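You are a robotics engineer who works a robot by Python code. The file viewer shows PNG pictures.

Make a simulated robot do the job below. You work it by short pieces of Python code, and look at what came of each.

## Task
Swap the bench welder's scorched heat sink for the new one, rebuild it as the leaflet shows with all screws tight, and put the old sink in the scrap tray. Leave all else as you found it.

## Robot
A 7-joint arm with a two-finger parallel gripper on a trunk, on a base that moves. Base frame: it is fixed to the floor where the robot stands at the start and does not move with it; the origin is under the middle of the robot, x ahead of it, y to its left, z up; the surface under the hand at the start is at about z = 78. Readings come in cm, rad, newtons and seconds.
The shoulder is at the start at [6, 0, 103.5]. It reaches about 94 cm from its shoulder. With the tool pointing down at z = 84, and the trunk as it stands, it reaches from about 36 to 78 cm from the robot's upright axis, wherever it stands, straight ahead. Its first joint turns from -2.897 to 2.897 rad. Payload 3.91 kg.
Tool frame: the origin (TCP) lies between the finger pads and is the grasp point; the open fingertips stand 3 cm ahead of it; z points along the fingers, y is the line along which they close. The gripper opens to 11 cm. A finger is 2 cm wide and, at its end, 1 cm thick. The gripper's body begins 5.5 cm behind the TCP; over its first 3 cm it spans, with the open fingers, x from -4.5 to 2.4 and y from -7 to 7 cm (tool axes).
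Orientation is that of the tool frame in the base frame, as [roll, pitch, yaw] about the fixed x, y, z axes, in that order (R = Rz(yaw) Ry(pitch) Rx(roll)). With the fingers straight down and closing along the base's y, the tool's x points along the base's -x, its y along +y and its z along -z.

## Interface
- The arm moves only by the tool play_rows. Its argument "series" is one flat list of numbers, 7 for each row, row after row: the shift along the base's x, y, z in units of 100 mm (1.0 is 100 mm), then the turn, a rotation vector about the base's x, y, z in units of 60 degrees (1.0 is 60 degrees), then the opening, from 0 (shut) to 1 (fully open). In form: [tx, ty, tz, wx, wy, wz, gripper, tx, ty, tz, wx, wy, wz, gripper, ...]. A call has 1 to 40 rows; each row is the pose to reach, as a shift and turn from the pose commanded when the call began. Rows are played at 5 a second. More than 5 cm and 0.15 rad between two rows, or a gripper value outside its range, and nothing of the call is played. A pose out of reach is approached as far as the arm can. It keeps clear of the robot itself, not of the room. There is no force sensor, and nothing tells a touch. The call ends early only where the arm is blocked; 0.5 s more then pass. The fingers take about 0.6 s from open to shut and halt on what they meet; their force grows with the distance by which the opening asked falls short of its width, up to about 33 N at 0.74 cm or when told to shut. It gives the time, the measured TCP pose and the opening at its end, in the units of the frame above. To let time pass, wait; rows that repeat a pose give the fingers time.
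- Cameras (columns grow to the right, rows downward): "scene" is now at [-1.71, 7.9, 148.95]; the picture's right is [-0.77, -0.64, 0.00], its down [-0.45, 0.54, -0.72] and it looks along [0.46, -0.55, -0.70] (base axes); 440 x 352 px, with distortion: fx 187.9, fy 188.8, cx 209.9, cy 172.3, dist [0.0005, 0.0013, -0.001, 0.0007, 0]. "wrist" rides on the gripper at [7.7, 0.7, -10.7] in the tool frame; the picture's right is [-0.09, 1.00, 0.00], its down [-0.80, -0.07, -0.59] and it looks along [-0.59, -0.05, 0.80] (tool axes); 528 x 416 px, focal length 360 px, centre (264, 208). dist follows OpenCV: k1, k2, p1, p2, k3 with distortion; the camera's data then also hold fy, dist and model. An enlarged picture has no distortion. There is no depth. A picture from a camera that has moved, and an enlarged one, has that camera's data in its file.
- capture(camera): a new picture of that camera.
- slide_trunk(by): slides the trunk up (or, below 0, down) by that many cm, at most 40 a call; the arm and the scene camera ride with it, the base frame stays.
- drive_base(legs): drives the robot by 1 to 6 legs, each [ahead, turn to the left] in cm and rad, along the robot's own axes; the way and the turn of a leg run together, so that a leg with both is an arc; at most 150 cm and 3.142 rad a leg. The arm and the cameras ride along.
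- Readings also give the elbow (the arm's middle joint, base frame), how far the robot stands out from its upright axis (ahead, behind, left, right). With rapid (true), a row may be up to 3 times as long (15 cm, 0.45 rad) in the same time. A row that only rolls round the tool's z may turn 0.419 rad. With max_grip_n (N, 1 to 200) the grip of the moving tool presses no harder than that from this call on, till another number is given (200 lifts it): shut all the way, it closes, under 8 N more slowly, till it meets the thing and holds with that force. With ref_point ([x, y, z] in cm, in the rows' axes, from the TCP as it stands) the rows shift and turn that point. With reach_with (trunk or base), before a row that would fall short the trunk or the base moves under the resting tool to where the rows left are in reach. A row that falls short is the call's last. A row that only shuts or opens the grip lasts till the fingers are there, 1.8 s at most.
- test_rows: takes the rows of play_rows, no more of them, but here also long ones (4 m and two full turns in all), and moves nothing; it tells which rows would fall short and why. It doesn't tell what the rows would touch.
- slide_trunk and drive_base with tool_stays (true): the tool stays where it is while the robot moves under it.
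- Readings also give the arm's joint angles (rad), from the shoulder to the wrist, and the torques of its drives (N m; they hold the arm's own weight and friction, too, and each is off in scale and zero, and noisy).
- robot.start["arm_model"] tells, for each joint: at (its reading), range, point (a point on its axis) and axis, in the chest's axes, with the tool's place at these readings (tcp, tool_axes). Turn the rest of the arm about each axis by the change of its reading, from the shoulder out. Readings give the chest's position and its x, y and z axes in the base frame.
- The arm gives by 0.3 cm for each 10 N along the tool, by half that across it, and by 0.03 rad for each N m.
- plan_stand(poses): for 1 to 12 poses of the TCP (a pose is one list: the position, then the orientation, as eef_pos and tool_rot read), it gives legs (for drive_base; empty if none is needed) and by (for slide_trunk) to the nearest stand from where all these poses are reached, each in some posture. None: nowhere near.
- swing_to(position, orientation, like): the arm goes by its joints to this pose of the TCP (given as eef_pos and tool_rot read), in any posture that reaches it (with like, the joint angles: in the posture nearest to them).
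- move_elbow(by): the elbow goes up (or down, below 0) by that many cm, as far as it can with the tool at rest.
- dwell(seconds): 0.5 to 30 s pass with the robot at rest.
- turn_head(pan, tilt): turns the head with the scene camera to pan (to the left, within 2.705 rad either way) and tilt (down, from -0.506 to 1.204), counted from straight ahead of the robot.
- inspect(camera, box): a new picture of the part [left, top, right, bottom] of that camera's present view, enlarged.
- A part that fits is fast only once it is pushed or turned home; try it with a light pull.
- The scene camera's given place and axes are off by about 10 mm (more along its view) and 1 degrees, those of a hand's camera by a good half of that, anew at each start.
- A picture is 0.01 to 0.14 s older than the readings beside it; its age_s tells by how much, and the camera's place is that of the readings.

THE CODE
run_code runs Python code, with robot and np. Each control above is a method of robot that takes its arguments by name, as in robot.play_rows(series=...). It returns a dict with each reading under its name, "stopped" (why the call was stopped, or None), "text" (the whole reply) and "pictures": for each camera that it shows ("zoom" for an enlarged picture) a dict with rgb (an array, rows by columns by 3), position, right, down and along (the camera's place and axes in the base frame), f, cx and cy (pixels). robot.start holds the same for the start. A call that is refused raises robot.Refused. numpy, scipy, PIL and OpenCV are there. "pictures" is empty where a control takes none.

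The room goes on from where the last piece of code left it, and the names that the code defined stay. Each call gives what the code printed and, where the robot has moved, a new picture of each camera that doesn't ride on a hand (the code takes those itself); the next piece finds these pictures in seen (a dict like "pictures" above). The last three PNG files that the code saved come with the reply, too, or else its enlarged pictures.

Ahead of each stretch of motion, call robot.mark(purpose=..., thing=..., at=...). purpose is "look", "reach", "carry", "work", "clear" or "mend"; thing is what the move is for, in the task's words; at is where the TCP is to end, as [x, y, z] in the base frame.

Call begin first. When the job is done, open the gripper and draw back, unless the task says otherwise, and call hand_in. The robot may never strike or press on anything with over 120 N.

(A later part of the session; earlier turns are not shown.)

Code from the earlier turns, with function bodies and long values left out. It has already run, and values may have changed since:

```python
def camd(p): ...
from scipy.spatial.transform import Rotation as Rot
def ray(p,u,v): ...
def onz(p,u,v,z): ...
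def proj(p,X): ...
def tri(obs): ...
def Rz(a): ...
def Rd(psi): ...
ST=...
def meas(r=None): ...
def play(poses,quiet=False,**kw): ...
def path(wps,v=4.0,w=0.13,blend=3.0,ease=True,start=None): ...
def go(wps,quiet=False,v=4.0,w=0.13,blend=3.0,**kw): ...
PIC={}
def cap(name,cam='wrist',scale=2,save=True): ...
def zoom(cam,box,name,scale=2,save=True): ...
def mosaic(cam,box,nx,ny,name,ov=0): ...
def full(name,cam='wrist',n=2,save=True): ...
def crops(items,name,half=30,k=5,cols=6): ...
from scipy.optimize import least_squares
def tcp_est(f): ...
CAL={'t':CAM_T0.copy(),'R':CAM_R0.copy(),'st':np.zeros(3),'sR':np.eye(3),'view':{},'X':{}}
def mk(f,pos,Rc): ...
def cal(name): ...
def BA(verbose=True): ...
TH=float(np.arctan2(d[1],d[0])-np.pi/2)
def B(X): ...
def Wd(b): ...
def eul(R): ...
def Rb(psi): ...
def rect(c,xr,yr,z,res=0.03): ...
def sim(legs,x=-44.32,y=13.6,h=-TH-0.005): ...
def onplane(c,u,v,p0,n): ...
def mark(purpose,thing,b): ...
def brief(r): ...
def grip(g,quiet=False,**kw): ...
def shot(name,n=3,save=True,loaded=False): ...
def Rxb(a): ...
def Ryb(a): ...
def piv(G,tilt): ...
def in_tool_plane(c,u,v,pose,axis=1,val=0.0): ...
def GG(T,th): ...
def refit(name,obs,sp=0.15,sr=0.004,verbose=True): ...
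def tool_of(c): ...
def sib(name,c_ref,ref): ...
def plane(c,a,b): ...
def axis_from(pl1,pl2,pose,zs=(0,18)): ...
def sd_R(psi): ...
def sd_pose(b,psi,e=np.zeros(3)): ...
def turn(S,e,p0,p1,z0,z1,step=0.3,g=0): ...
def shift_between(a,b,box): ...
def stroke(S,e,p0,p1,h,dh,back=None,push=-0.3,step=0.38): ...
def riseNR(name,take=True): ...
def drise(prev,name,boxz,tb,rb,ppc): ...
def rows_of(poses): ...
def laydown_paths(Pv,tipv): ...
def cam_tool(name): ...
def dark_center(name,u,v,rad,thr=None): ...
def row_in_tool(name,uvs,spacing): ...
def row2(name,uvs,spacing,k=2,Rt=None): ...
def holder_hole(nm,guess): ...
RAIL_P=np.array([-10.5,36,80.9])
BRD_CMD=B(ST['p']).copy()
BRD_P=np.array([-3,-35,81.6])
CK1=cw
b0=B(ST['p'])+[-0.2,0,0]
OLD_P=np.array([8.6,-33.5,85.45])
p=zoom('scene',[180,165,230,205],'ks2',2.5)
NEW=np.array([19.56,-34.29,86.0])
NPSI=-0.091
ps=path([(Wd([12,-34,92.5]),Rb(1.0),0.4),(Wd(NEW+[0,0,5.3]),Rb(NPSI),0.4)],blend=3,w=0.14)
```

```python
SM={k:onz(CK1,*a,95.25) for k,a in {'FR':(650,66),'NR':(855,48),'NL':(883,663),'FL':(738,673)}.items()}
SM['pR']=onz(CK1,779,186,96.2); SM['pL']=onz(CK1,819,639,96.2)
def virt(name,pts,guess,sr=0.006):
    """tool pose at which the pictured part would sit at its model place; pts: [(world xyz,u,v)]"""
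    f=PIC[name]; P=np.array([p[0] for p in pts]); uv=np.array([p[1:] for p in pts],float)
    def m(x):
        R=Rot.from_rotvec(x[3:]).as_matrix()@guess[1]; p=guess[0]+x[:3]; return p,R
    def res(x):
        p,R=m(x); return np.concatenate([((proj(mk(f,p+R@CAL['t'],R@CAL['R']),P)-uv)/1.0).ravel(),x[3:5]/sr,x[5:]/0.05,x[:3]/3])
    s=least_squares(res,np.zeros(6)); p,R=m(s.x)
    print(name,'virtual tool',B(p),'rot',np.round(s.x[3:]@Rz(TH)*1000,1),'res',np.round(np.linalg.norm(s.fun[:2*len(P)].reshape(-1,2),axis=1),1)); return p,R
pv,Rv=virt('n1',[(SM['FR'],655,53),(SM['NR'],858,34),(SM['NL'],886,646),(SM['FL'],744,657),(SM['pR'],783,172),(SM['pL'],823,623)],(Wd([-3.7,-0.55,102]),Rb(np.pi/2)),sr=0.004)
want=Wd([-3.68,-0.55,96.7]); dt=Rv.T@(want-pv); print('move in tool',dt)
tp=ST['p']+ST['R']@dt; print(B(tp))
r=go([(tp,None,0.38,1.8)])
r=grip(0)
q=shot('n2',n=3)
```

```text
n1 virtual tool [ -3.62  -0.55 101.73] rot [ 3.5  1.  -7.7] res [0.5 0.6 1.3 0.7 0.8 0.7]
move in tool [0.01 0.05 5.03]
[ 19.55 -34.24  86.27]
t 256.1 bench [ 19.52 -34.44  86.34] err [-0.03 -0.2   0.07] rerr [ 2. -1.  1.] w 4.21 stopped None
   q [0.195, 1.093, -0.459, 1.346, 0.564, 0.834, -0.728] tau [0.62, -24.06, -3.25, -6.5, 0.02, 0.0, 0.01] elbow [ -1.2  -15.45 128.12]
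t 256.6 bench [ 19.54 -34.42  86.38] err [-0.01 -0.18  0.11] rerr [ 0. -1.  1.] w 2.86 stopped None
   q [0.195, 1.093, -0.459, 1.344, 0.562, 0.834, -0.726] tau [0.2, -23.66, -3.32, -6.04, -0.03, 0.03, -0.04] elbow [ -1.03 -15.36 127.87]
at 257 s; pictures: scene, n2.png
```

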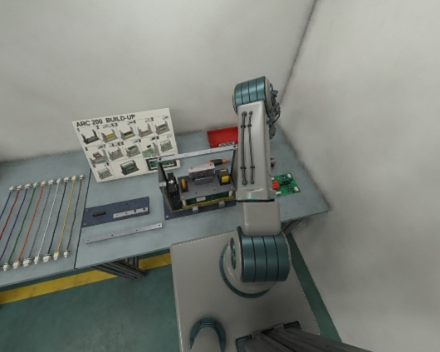

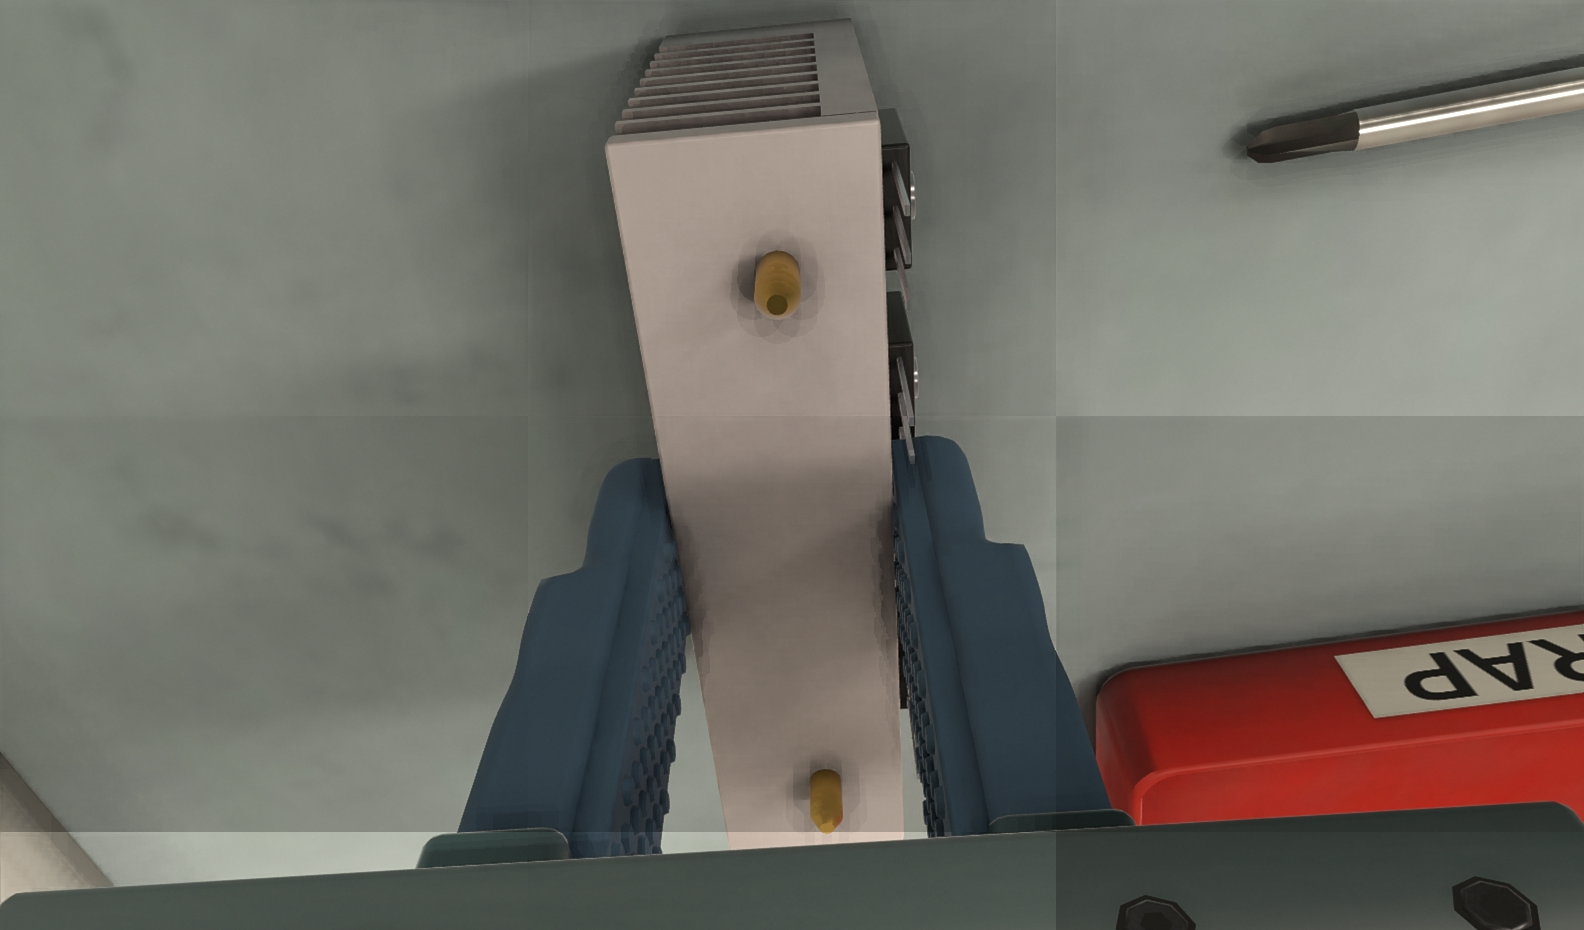

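```python
b0=B(ST['p'])
mark('carry','new heat sink',[-3.68,-0.55,96.7])
r=go([(Wd(b0+[0,0,9]),None,0,2.5),(Wd([17,-31,114.5]),Rb(0.5),0,3.5),(Wd([-3.68,-0.55,114.5]),Rb(np.pi/2),0,3.5),(Wd([-3.68,-0.55,101]),None,0,3),(Wd([-3.68,-0.55,98.1]),None,0,1.2)],blend=4)
q=shot('n3',n=3)
p=zoom('scene',[180,165,230,205],'ks3',2.5); p['cam']='scene'
```

```text
t 262.9 bench [-3.47 -0.61 98.04] err [ 0.21 -0.06 -0.06] rerr [ 2.  1. -2.] w 2.86 stopped None
   q [-0.346, 0.298, -0.168, 2.421, 0.126, 0.429, -1.496] tau [0.2, -12.53, -0.17, -5.39, 0.01, 0.0, 0.01] elbow [-21.44  -2.43 149.02]
at 263 s; pictures: scene, n3.png, ks3.png
```

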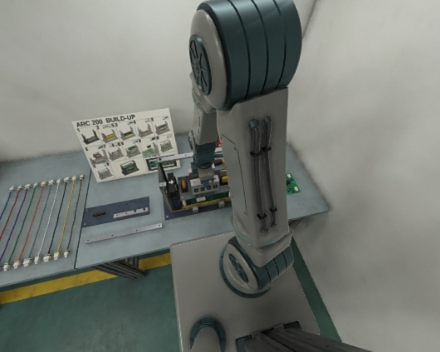

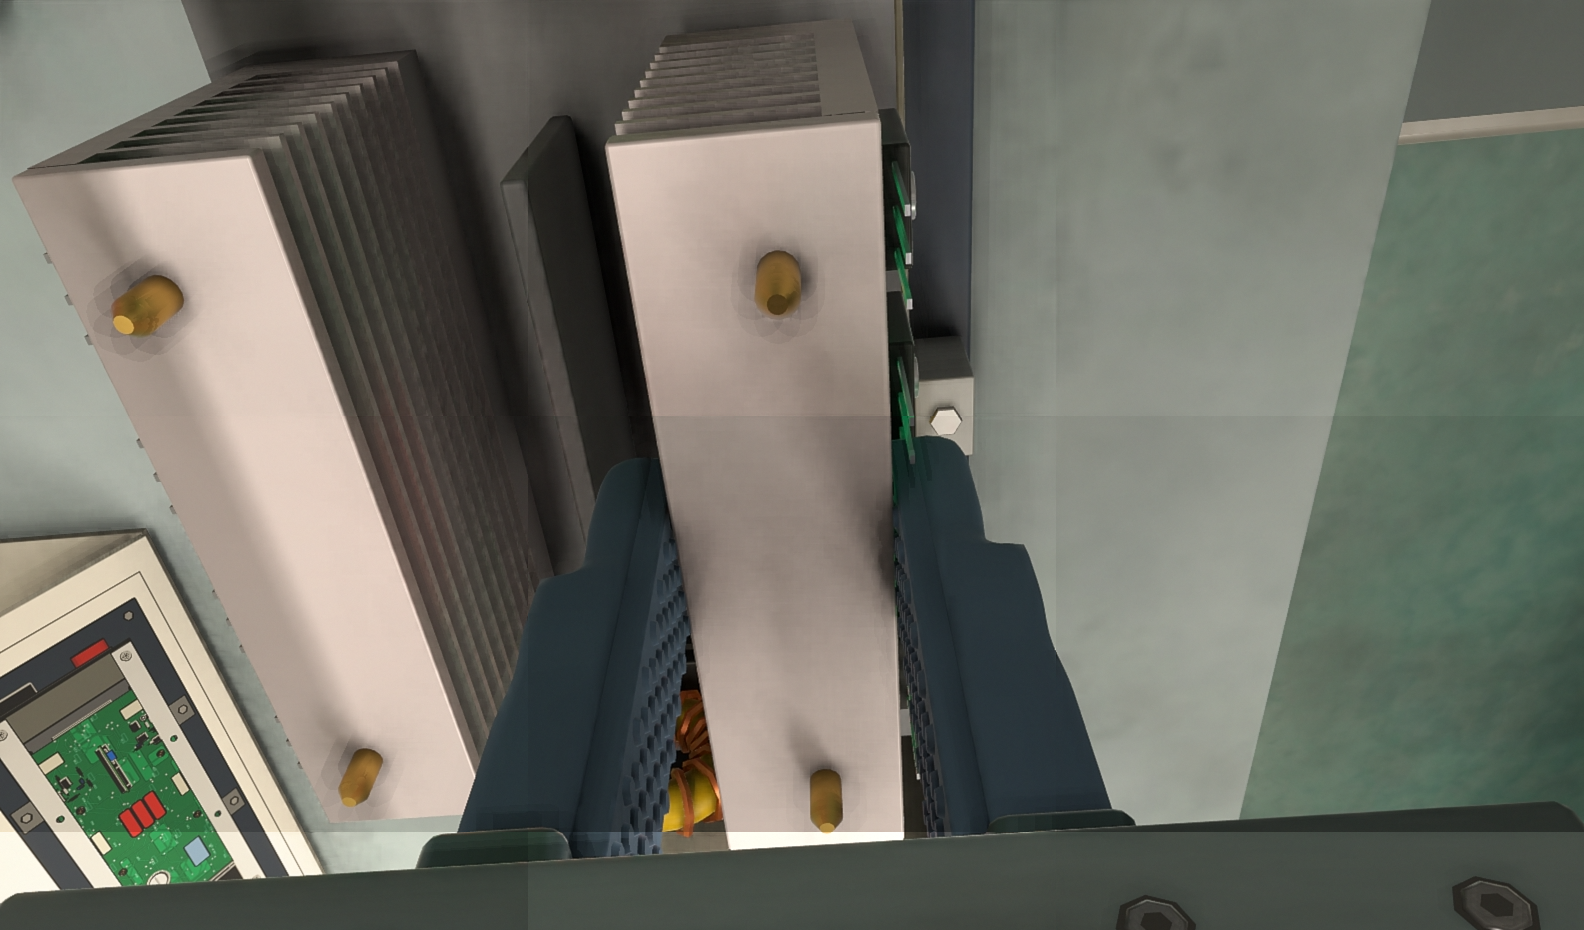

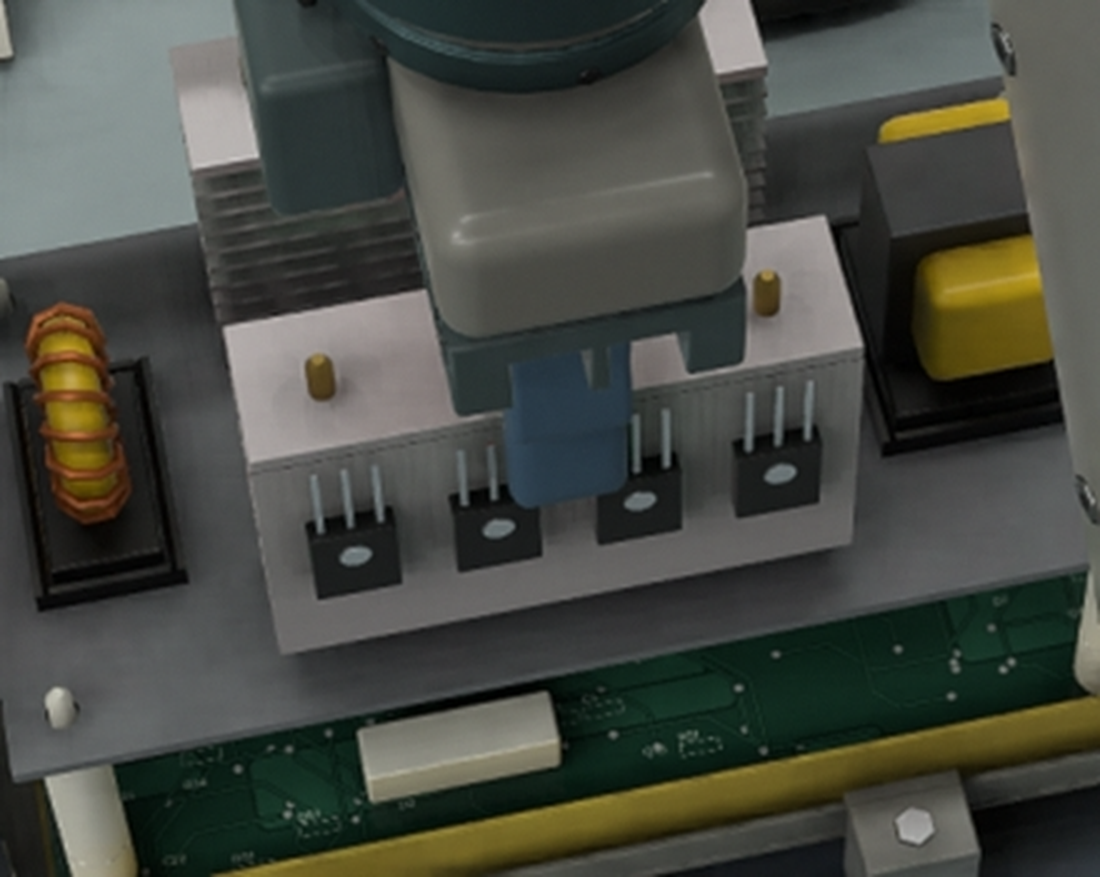

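```python
FS={'pFR':onz(CK1,233,236,96.2),'pFL':onz(CK1,402,670,96.2),'cNR':onz(CK1,340,98,95.25),'cFR':onz(CK1,143,116,95.25),'clampL':onz(CK1,925,372,81.5),'bot':onz(CK1,457,23,88.4)}
g=(Wd([-3.68,-0.55,98]),Rb(np.pi/2))
pa,Ra=virt('n3',[(FS['pFR'],123,325),(FS['pFL'],348,801),(FS['cNR'],249,157),(FS['cFR'],14,178),(FS['clampL'],945,421),(FS['bot'],414,51)],g,sr=0.01)
botF=Wd(B(SM['FR'])*[1,1,0]+[0,0,88.45]); botN=Wd(B(SM['NR'])*[1,1,0]+[0,0,88.45])
# same two measures on the old sink's grasp picture, as a check of the method
po,Ro=virt('k2',[(SM['FR'],571,161),(SM['NR'],860,131),(SM['pR'],754,327),(botF,640,43),(botN,833,25)],(Wd([-3.9,-0.55,96]),Rb(np.pi/2)),sr=0.01)
pv,Rv=virt('n3',[(SM['FR'],606,149),(SM['NR'],879,120),(SM['pR'],777,304),(SM['pL'],827,828),(botF,666,37),(botN,851,19)],(Wd([-3.68,-0.55,96.7]),Rb(np.pi/2)),sr=0.01)
# where the sink's two bottom holes are now, against the deck pins
for y in (-4.55,3.45):
    Pm=Wd([-3.96,y,88.45]); print(y,B(pa+Ra@(Rv.T@(Pm-pv)))-B(Pm))
crops([(PIC['k2'],4,392),(PIC['k2'],144,200),(PIC['k2'],357,71),(PIC['k2'],640,43),(PIC['k2'],833,25),(PIC['n3'],666,37),(PIC['n3'],851,19),(PIC['n3'],414,51)],'c',half=40,k=4,cols=4)
```

```text
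n3 virtual tool [-3.6  -0.63 97.98] rot [ 3.   1.2 -4.7] res [1.3 0.9 1.4 1.5 0.2 0.9]
k2 virtual tool [-3.85 -0.54 95.97] rot [  1.3   8.6 -15.4] res [1.1 0.9 0.5 1.3 1.2]
n3 virtual tool [-3.67 -0.62 96.73] rot [ 3.9 -1.8 -6.7] res [3.4 2.  1.3 1.6 0.4 1. ]
-4.55 [ 0.05 -0.03  1.25]
3.45 [ 0.04 -0.03  1.24]
at 263 s; pictures: c.png
```

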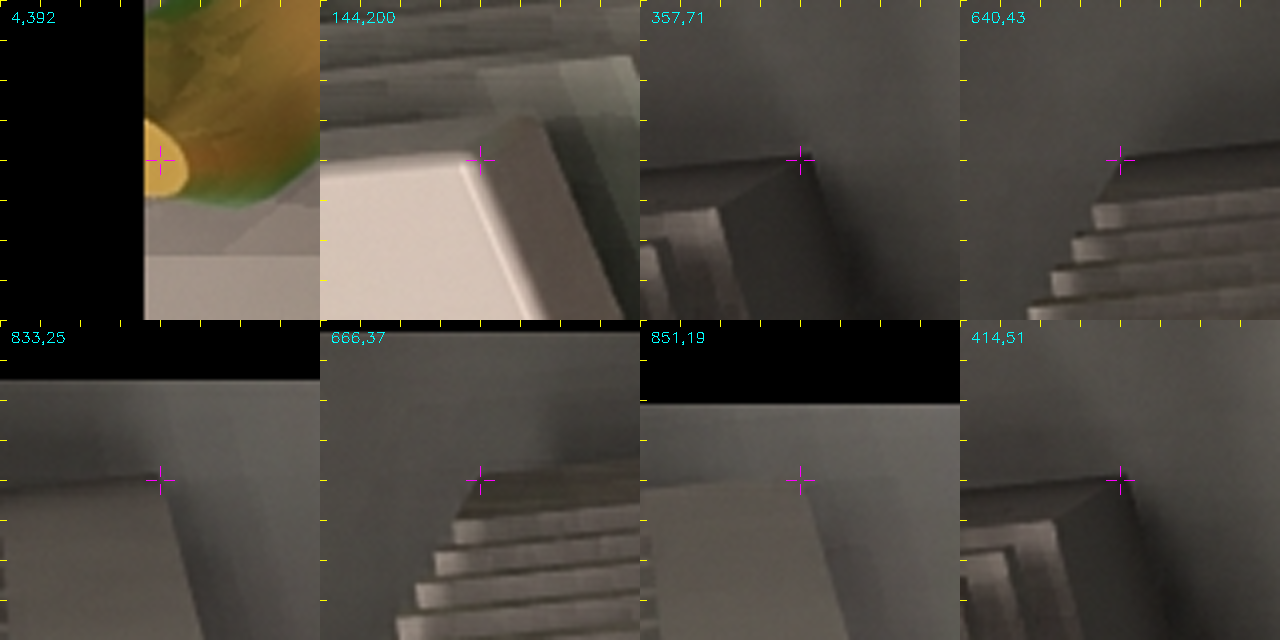

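```python
b0=B(ST['p'])+[-0.06,0.03,0]
r=play([(Wd(b0+[0,0,-z]),ST['R'],0) for z in (0.15,0.4,0.65,0.85)])
e=(meas(r)[0]-ST['p'])[2]
if e<0.2 and r['joint torques'][3]<-3.2:
    r=play([(Wd(b0+[0,0,-z]),ST['R'],0) for z in (1.1,1.3,1.45)])
q=shot('n4',n=3)
p=zoom('scene',[180,165,230,205],'ks4',2.5); p['cam']='scene'
```

```text
t 263.9 bench [-3.73 -0.54 97.14] err [ 0.01 -0.02 -0.11] rerr [ 2.  1. -2.] w 2.86 stopped None
   q [-0.34, 0.321, -0.161, 2.426, 0.134, 0.403, -1.501] tau [-0.52, -12.68, -0.2, -5.0, -0.05, 0.11, 0.04] elbow [-20.51  -2.33 148.28]
t 264.7 bench [-3.62 -0.54 96.79] err [ 0.12 -0.02  0.14] rerr [ 1. -3. -3.] w 2.86 stopped None
   q [-0.337, 0.33, -0.155, 2.433, 0.138, 0.384, -1.506] tau [0.02, -11.01, -0.21, -2.79, -0.01, 0.21, -0.04] elbow [-20.18  -2.19 148.2 ]
at 265 s; pictures: scene, n4.png, ks4.png
```

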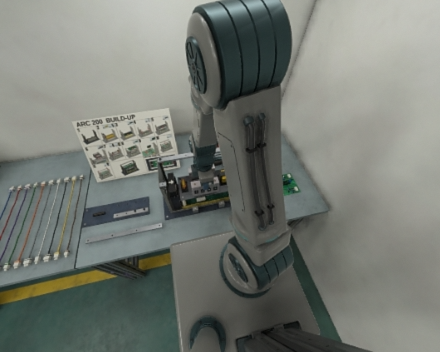

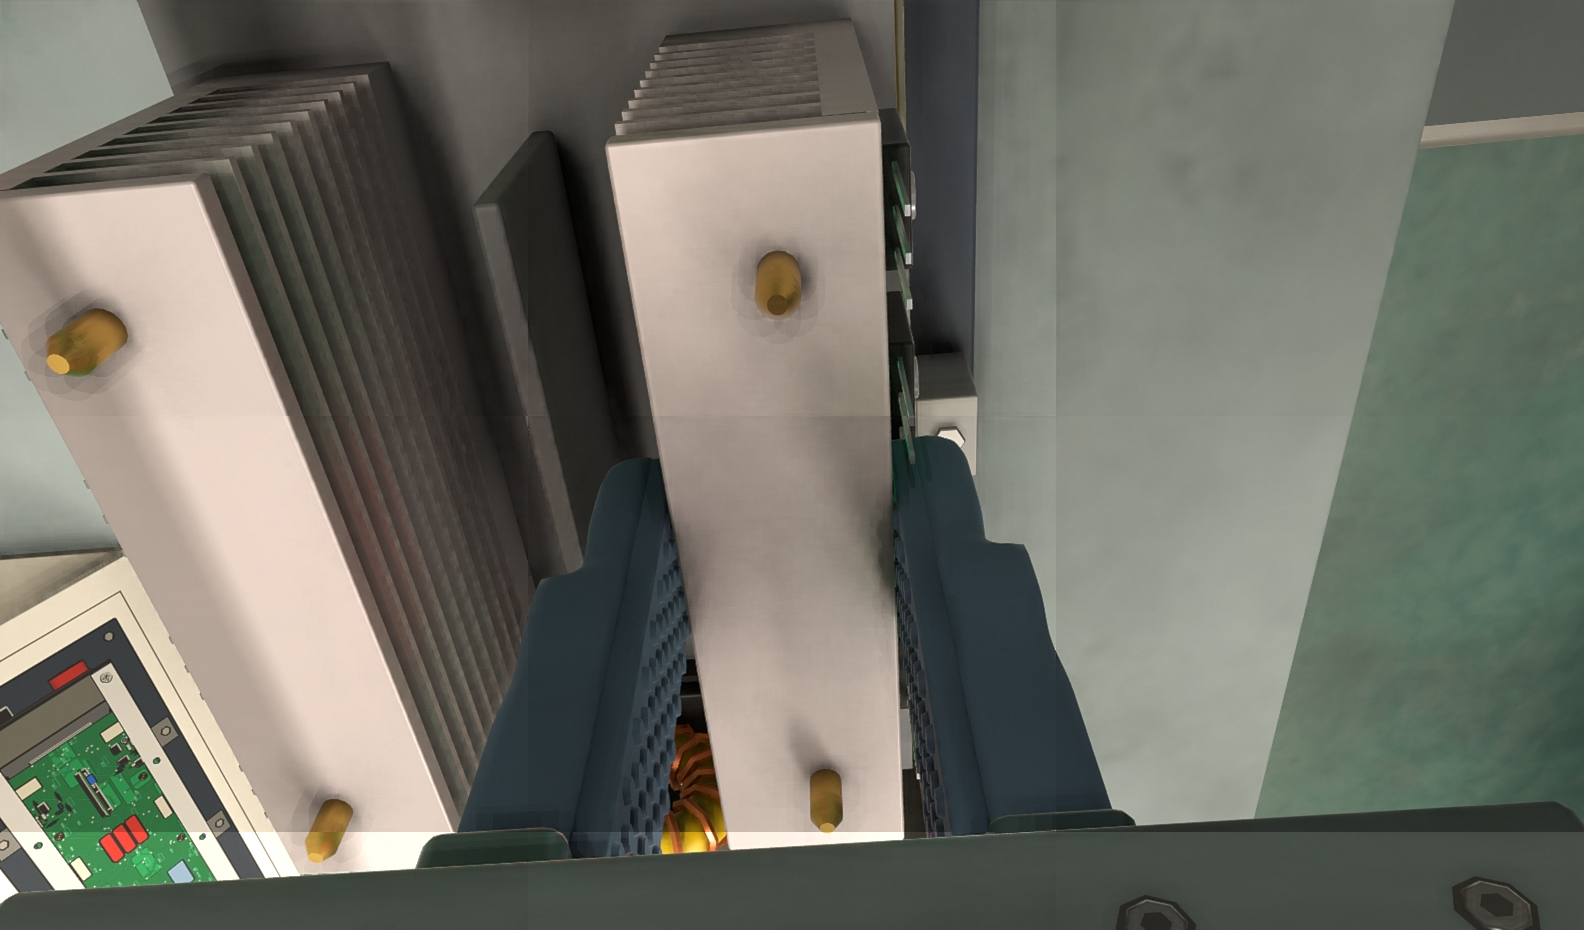

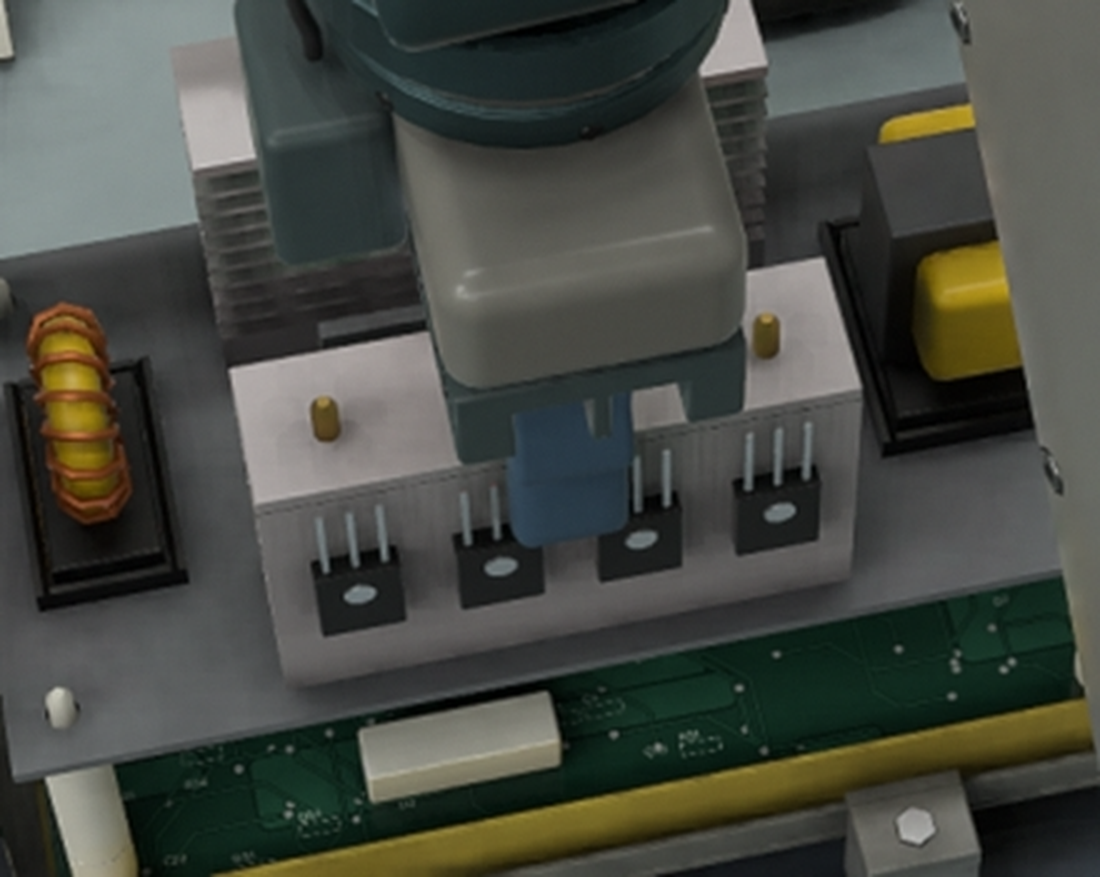

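```python
b0=B(ST['p'])
mark('clear','new heat sink',b0+[0,0,4.9])
r=play([(Wd(b0+[0,0,z]),ST['R'],g) for z,g in ((0.1,0.25),(0.15,0.32),(0.2,0.37),(1.2,0.37),(3,0.37),(4.85,0.37))],quiet=True)
q=shot('n5',n=3)
mark('reach','top board',BRD_P)
ps=path([(Wd([-3.7,-3,110]),Rb(1.4),0.37),(Wd([-3.2,-27,110]),Rb(-0.1),0.37),(Wd([-3,-34.5,100]),Rb(-1.1),0.365),(Wd(BRD_P+[0,0,5]),Rb(-np.pi/2),0.365,3)],blend=4,w=0.14)
print(len(ps),robot.test_rows(series=rows_of(ps))['text'])
r=play(ps)
q=shot('b9',n=2)
p=zoom('scene',[180,165,230,205],'ks5',2.5); p['cam']='scene'
```

```text
27 every row is in reach
t 272.4 bench [ -3.07 -34.99  86.64] err [-0.07  0.01  0.04] rerr [2. 1. 1.] w 4.09 stopped None
   q [0.288, 0.82, -0.518, 2.084, 0.909, 0.478, 0.063] tau [0.39, -18.11, -2.85, -3.04, 0.0, -0.03, -0.05] elbow [ -6.97 -17.19 137.37]
at 272 s; pictures: scene, n5.png, b9.png, ks5.png
```

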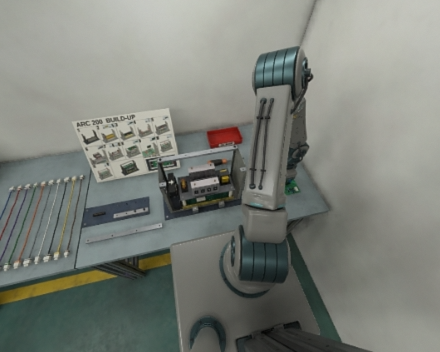

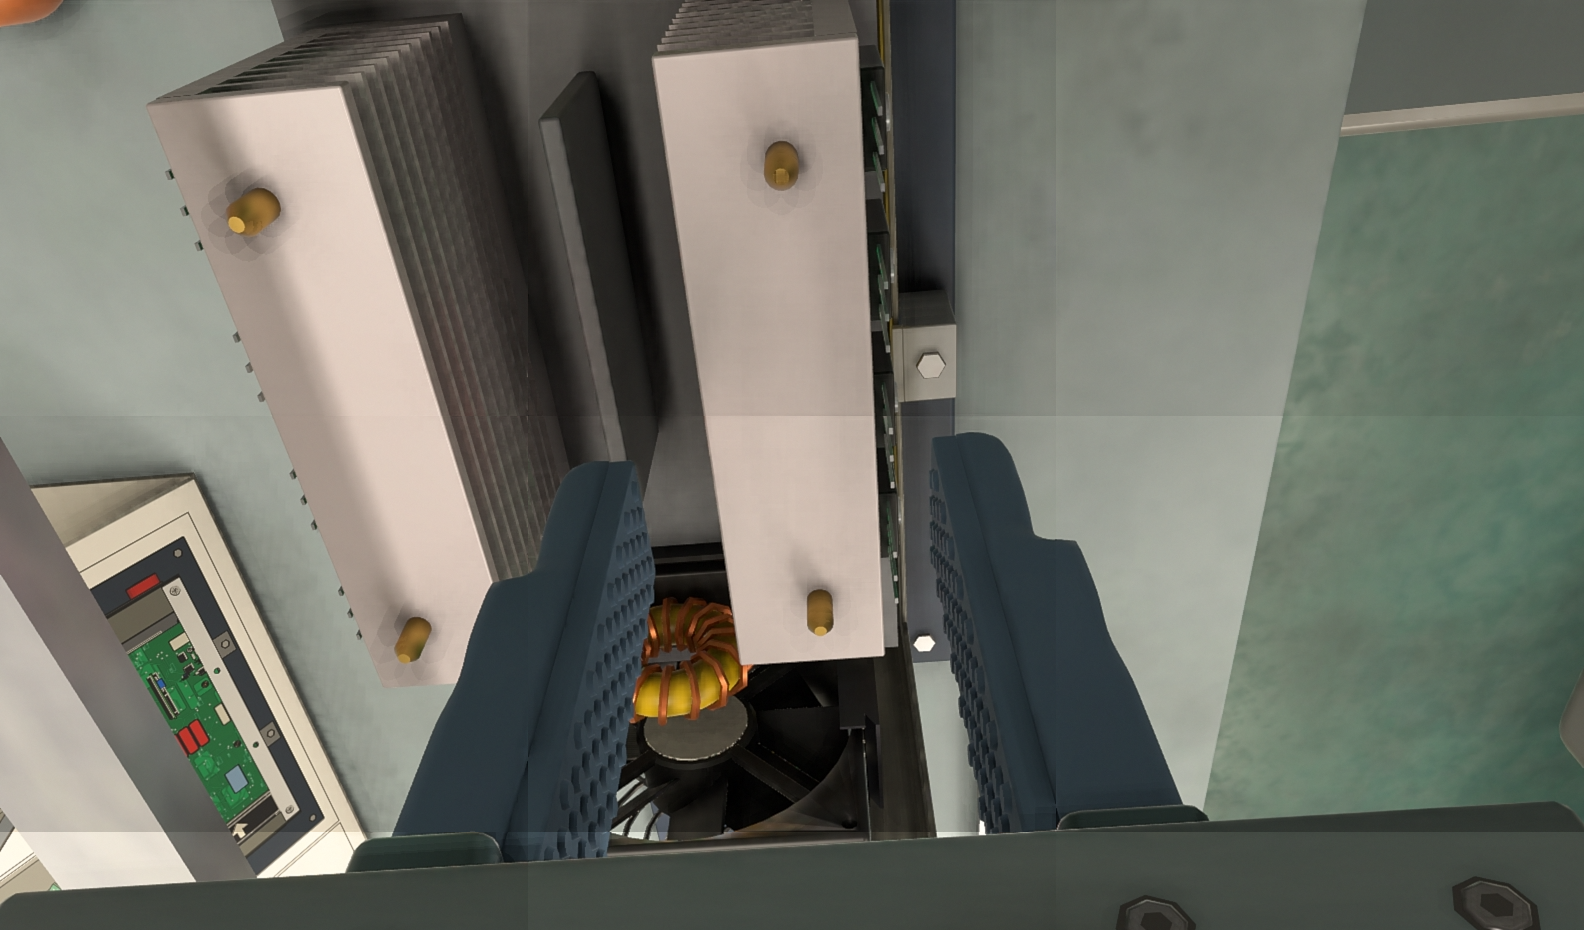

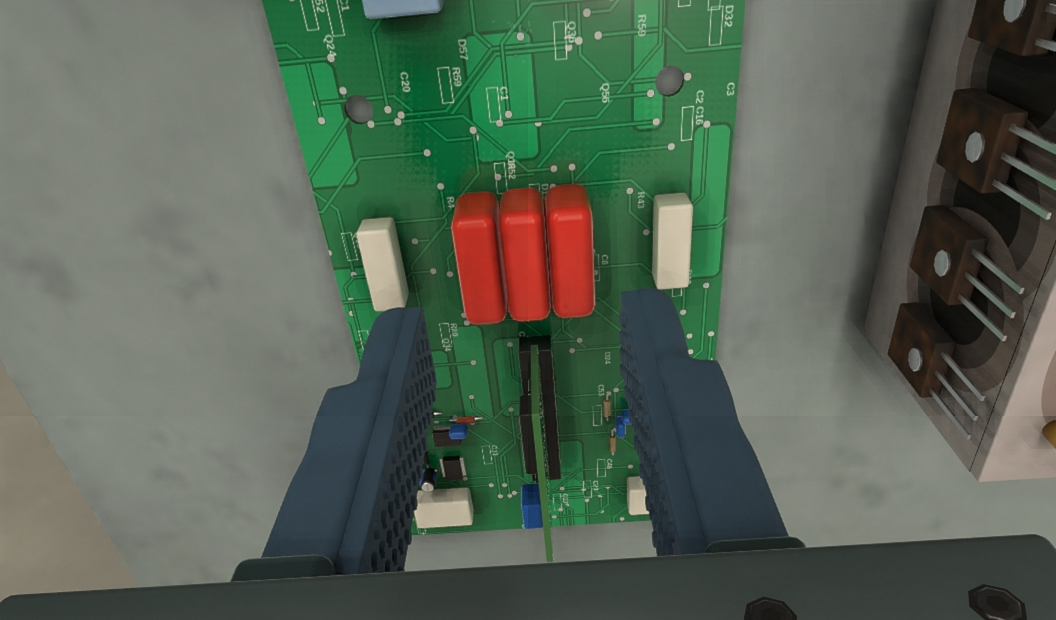

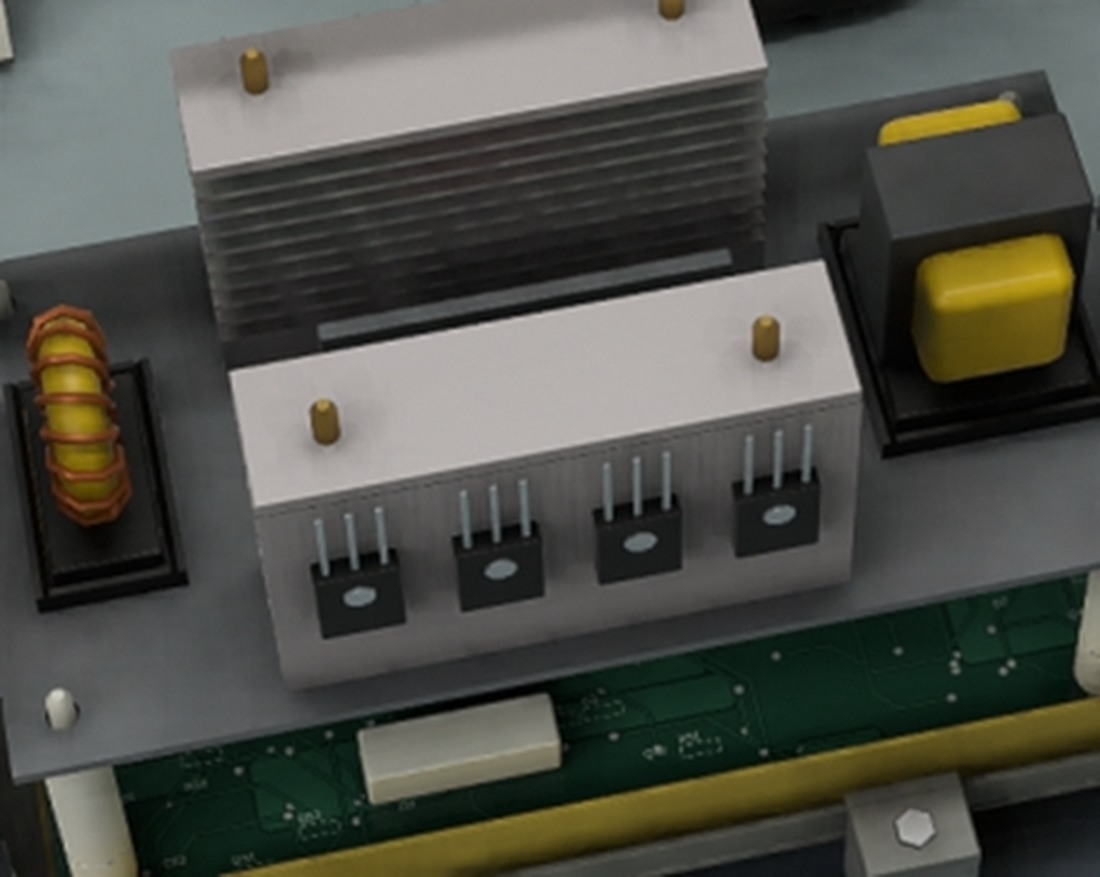

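```python
r=go([(Wd(BRD_P+[0.03,0.02,0.0]),None,0.358,1.8)])
e=(meas(r)[0]-ST['p'])[2]; assert e<0.3
r=grip(0,max_grip_n=25)
q=shot('b10',n=3,save=False)
mark('carry','top board',BRD_CMD)
r=go([(Wd([-3,-35,111]),None,0,3.5),(Wd([-3.1,-0.45,111]),None,0),(Wd([-3,-0.45,101.7]),None,0,2.8),(Wd(BRD_CMD+[0.05,0,2.2]),None,0,1.5),(Wd(BRD_CMD+[0.05,0,1.3]),None,0,0.7)],blend=3)
q=shot('b11',n=3)
p=zoom('scene',[165,155,230,207],'bs2',2); p['cam']='scene'
```

```text
t 273.7 bench [ -3.13 -35.    81.59] err [-0.16 -0.02 -0.01] rerr [2. 1. 1.] w 3.95 stopped None
   q [0.38, 0.92, -0.4, 2.049, 0.997, 0.38, -0.021] tau [0.35, -19.37, -2.51, -2.49, 0.06, 0.0, -0.05] elbow [ -5.79 -20.18 134.04]
t 274.5 bench [ -3.13 -34.99  81.6 ] err [-0.16 -0.01 -0.  ] rerr [ 2.  1. -1.] w 3.51 stopped None
   q [0.379, 0.92, -0.401, 2.049, 0.995, 0.38, -0.019] tau [-0.14, -18.34, -2.87, -3.09, -0.05, 0.03, -0.02] elbow [ -5.79 -20.18 134.04]
t 280.0 bench [ -0.04  -0.52 100.32] err [ 0.03 -0.13 -0.07] rerr [ 2.  1. -1.] w 3.51 stopped None
   q [-0.806, 0.377, -0.714, 2.302, 0.445, 0.597, 1.325] tau [0.12, -12.28, -1.99, -5.94, -0.04, 0.08, -0.02] elbow [-22.38   3.19 147.84]
at 280 s; pictures: scene, b11.png, bs2.png
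```

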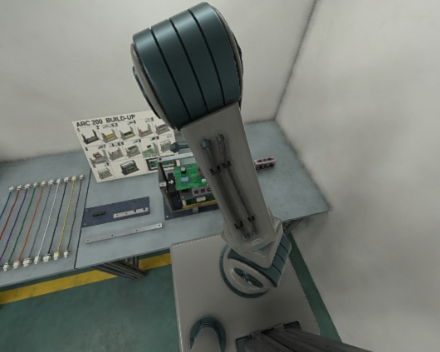

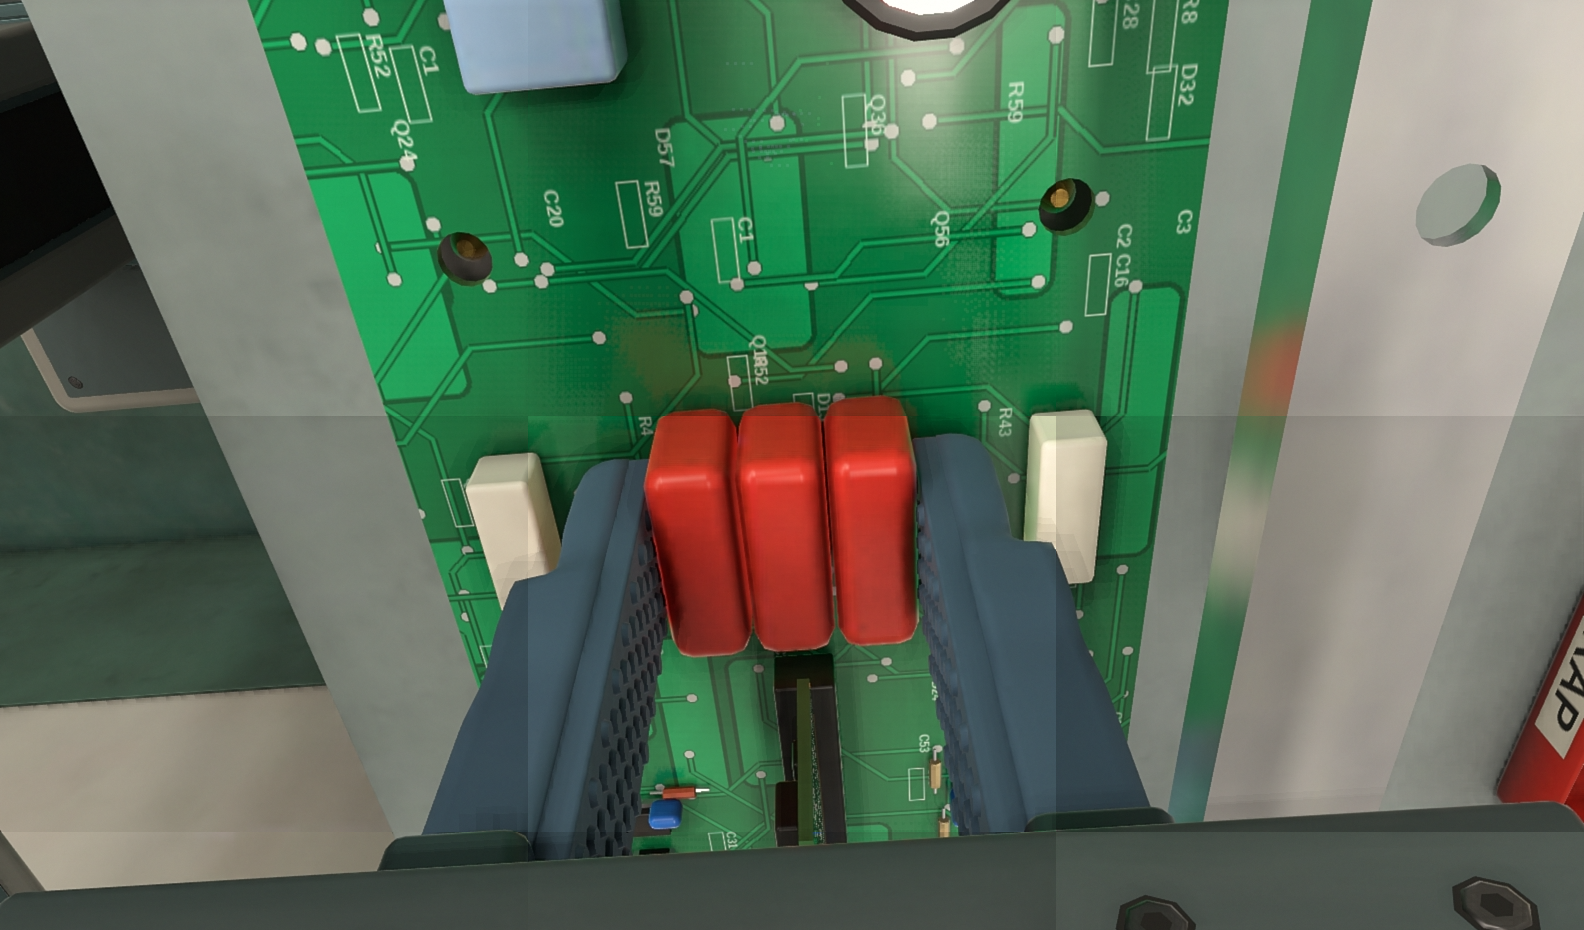

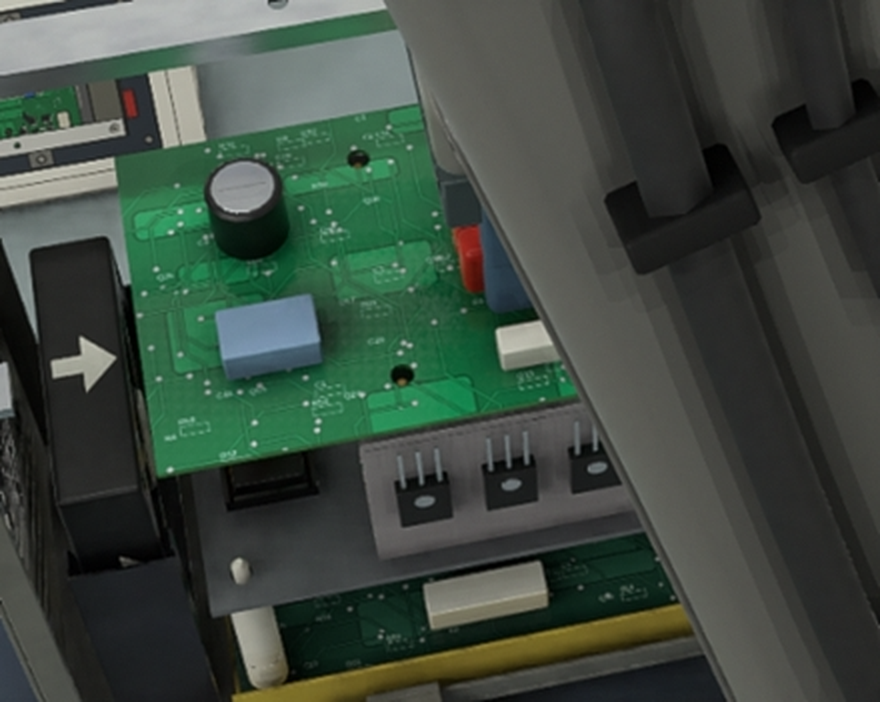

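```python
b0=BRD_CMD+[0.05,0.02,0]
r=play([(Wd(b0+[0,0,z]),ST['R'],0) for z in (1.1,0.8,0.5)])
e=(meas(r)[0]-ST['p'])[2]
if e<0.2 and r['joint torques'][3]<-3.8:
    r=play([(Wd(b0+[0,0,z]),ST['R'],0) for z in (0.25,0.05,-0.08)])
q=shot('b12',n=3)
```

```text
t 281.0 bench [-0.05 -0.43 99.64] err [ 0.02 -0.06  0.05] rerr [2. 3. 1.] w 3.51 stopped None
   q [-0.789, 0.393, -0.693, 2.309, 0.468, 0.576, 1.304] tau [0.52, -12.54, -1.91, -5.08, 0.05, -0.01, -0.05] elbow [-21.58   3.69 147.75]
t 281.8 bench [-0.04 -0.34 99.2 ] err [0.03 0.02 0.19] rerr [ 2.  1. -1.] w 3.51 stopped None
   q [-0.778, 0.401, -0.684, 2.309, 0.482, 0.567, 1.295] tau [0.19, -10.33, -1.59, -4.43, -0.1, -0.11, -0.03] elbow [-21.54   3.68 147.35]
at 282 s; pictures: scene, b12.png
```

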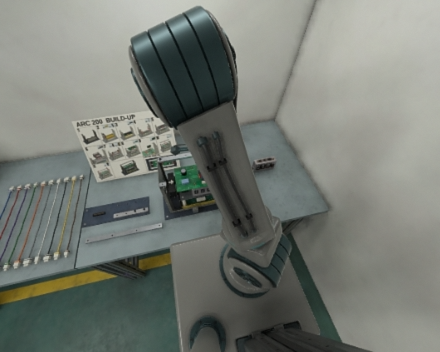

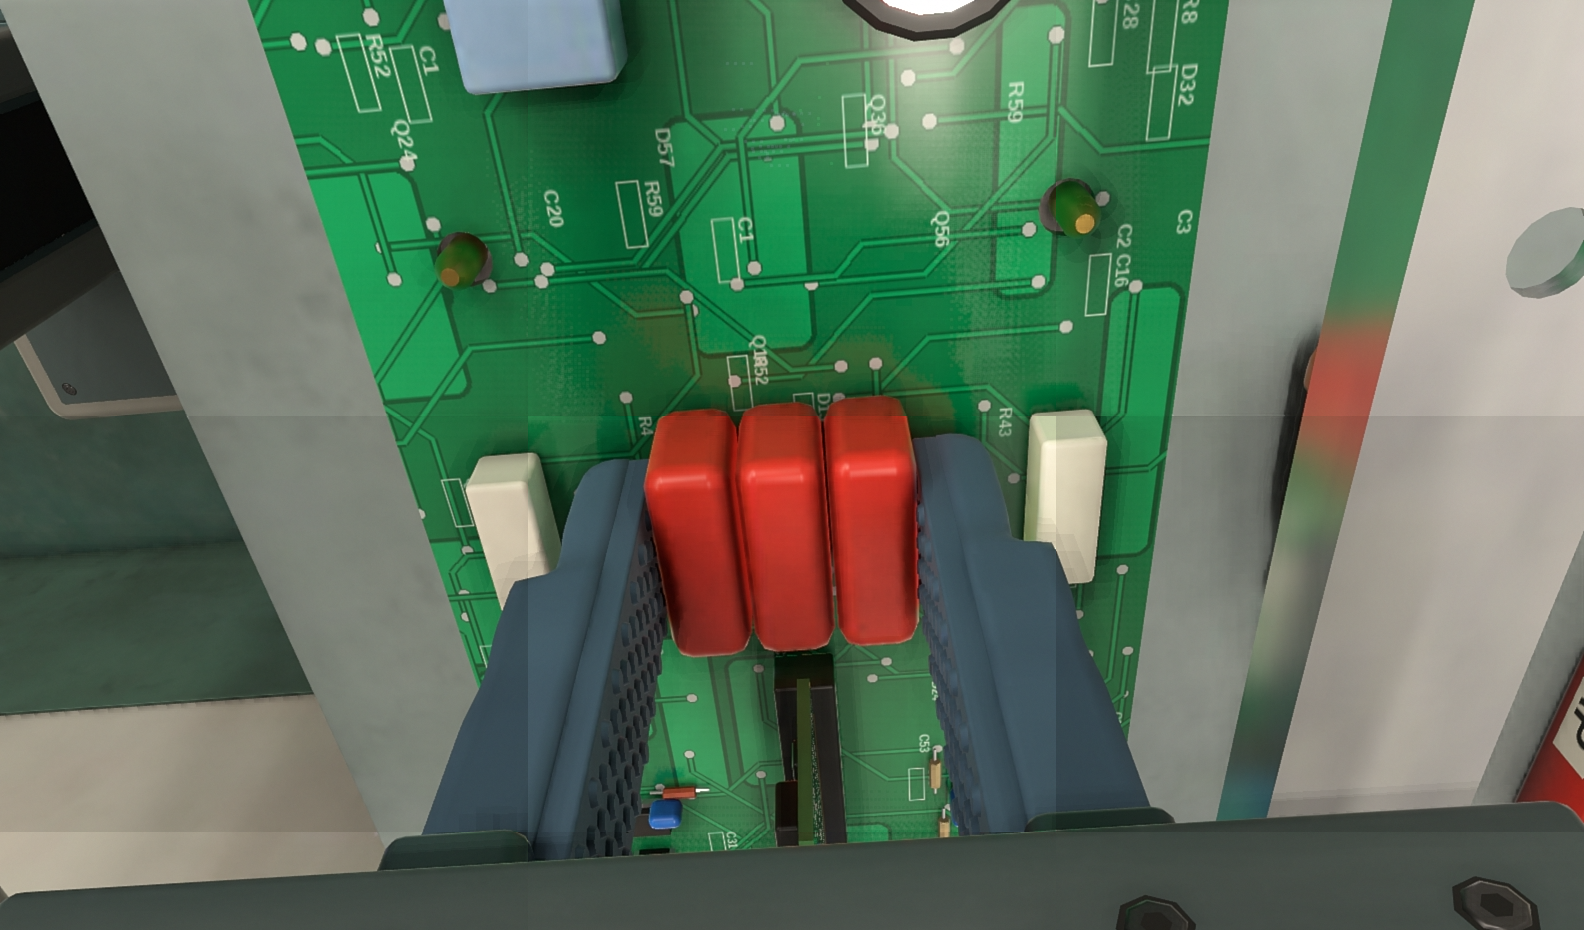

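```python
mark('clear','top board',b0+[0,0,4])
r=play([(Wd(b0+[0,0,z]),ST['R'],g) for z,g in ((0.05,0.31),(0.1,0.345),(0.2,0.36),(1.2,0.36),(2.8,0.36),(4,0.36))],quiet=True)
q=shot('b13',n=3)
mark('reach','near rail',RAIL_P)
ps=path([(Wd([-1,2,110]),None,0.35),(Wd([-9,31,109]),None,0.34),(Wd(RAIL_P+[0,0,10]),None,0.33),(Wd(RAIL_P+[0,0,3.85]),None,0.33,2.5)],blend=5)
print(len(ps),robot.test_rows(series=rows_of(ps))['text'])
r=play(ps)
q=shot('r7',n=2)
p=zoom('scene',[155,140,255,220],'in1',2.5); p['cam']='scene'
```

```text
19 every row is in reach
t 287.8 bench [-10.44  36.05  84.71] err [ 0.06  0.05 -0.04] rerr [-3. -2. -1.] w 3.72 stopped None
   q [-1.297, 0.899, -0.33, 1.838, 0.555, 0.499, 2.161] tau [0.72, -20.87, -2.06, -4.18, 0.03, -0.05, -0.07] elbow [-25.53  23.32 134.46]
at 288 s; pictures: scene, b13.png, r7.png, in1.png
```

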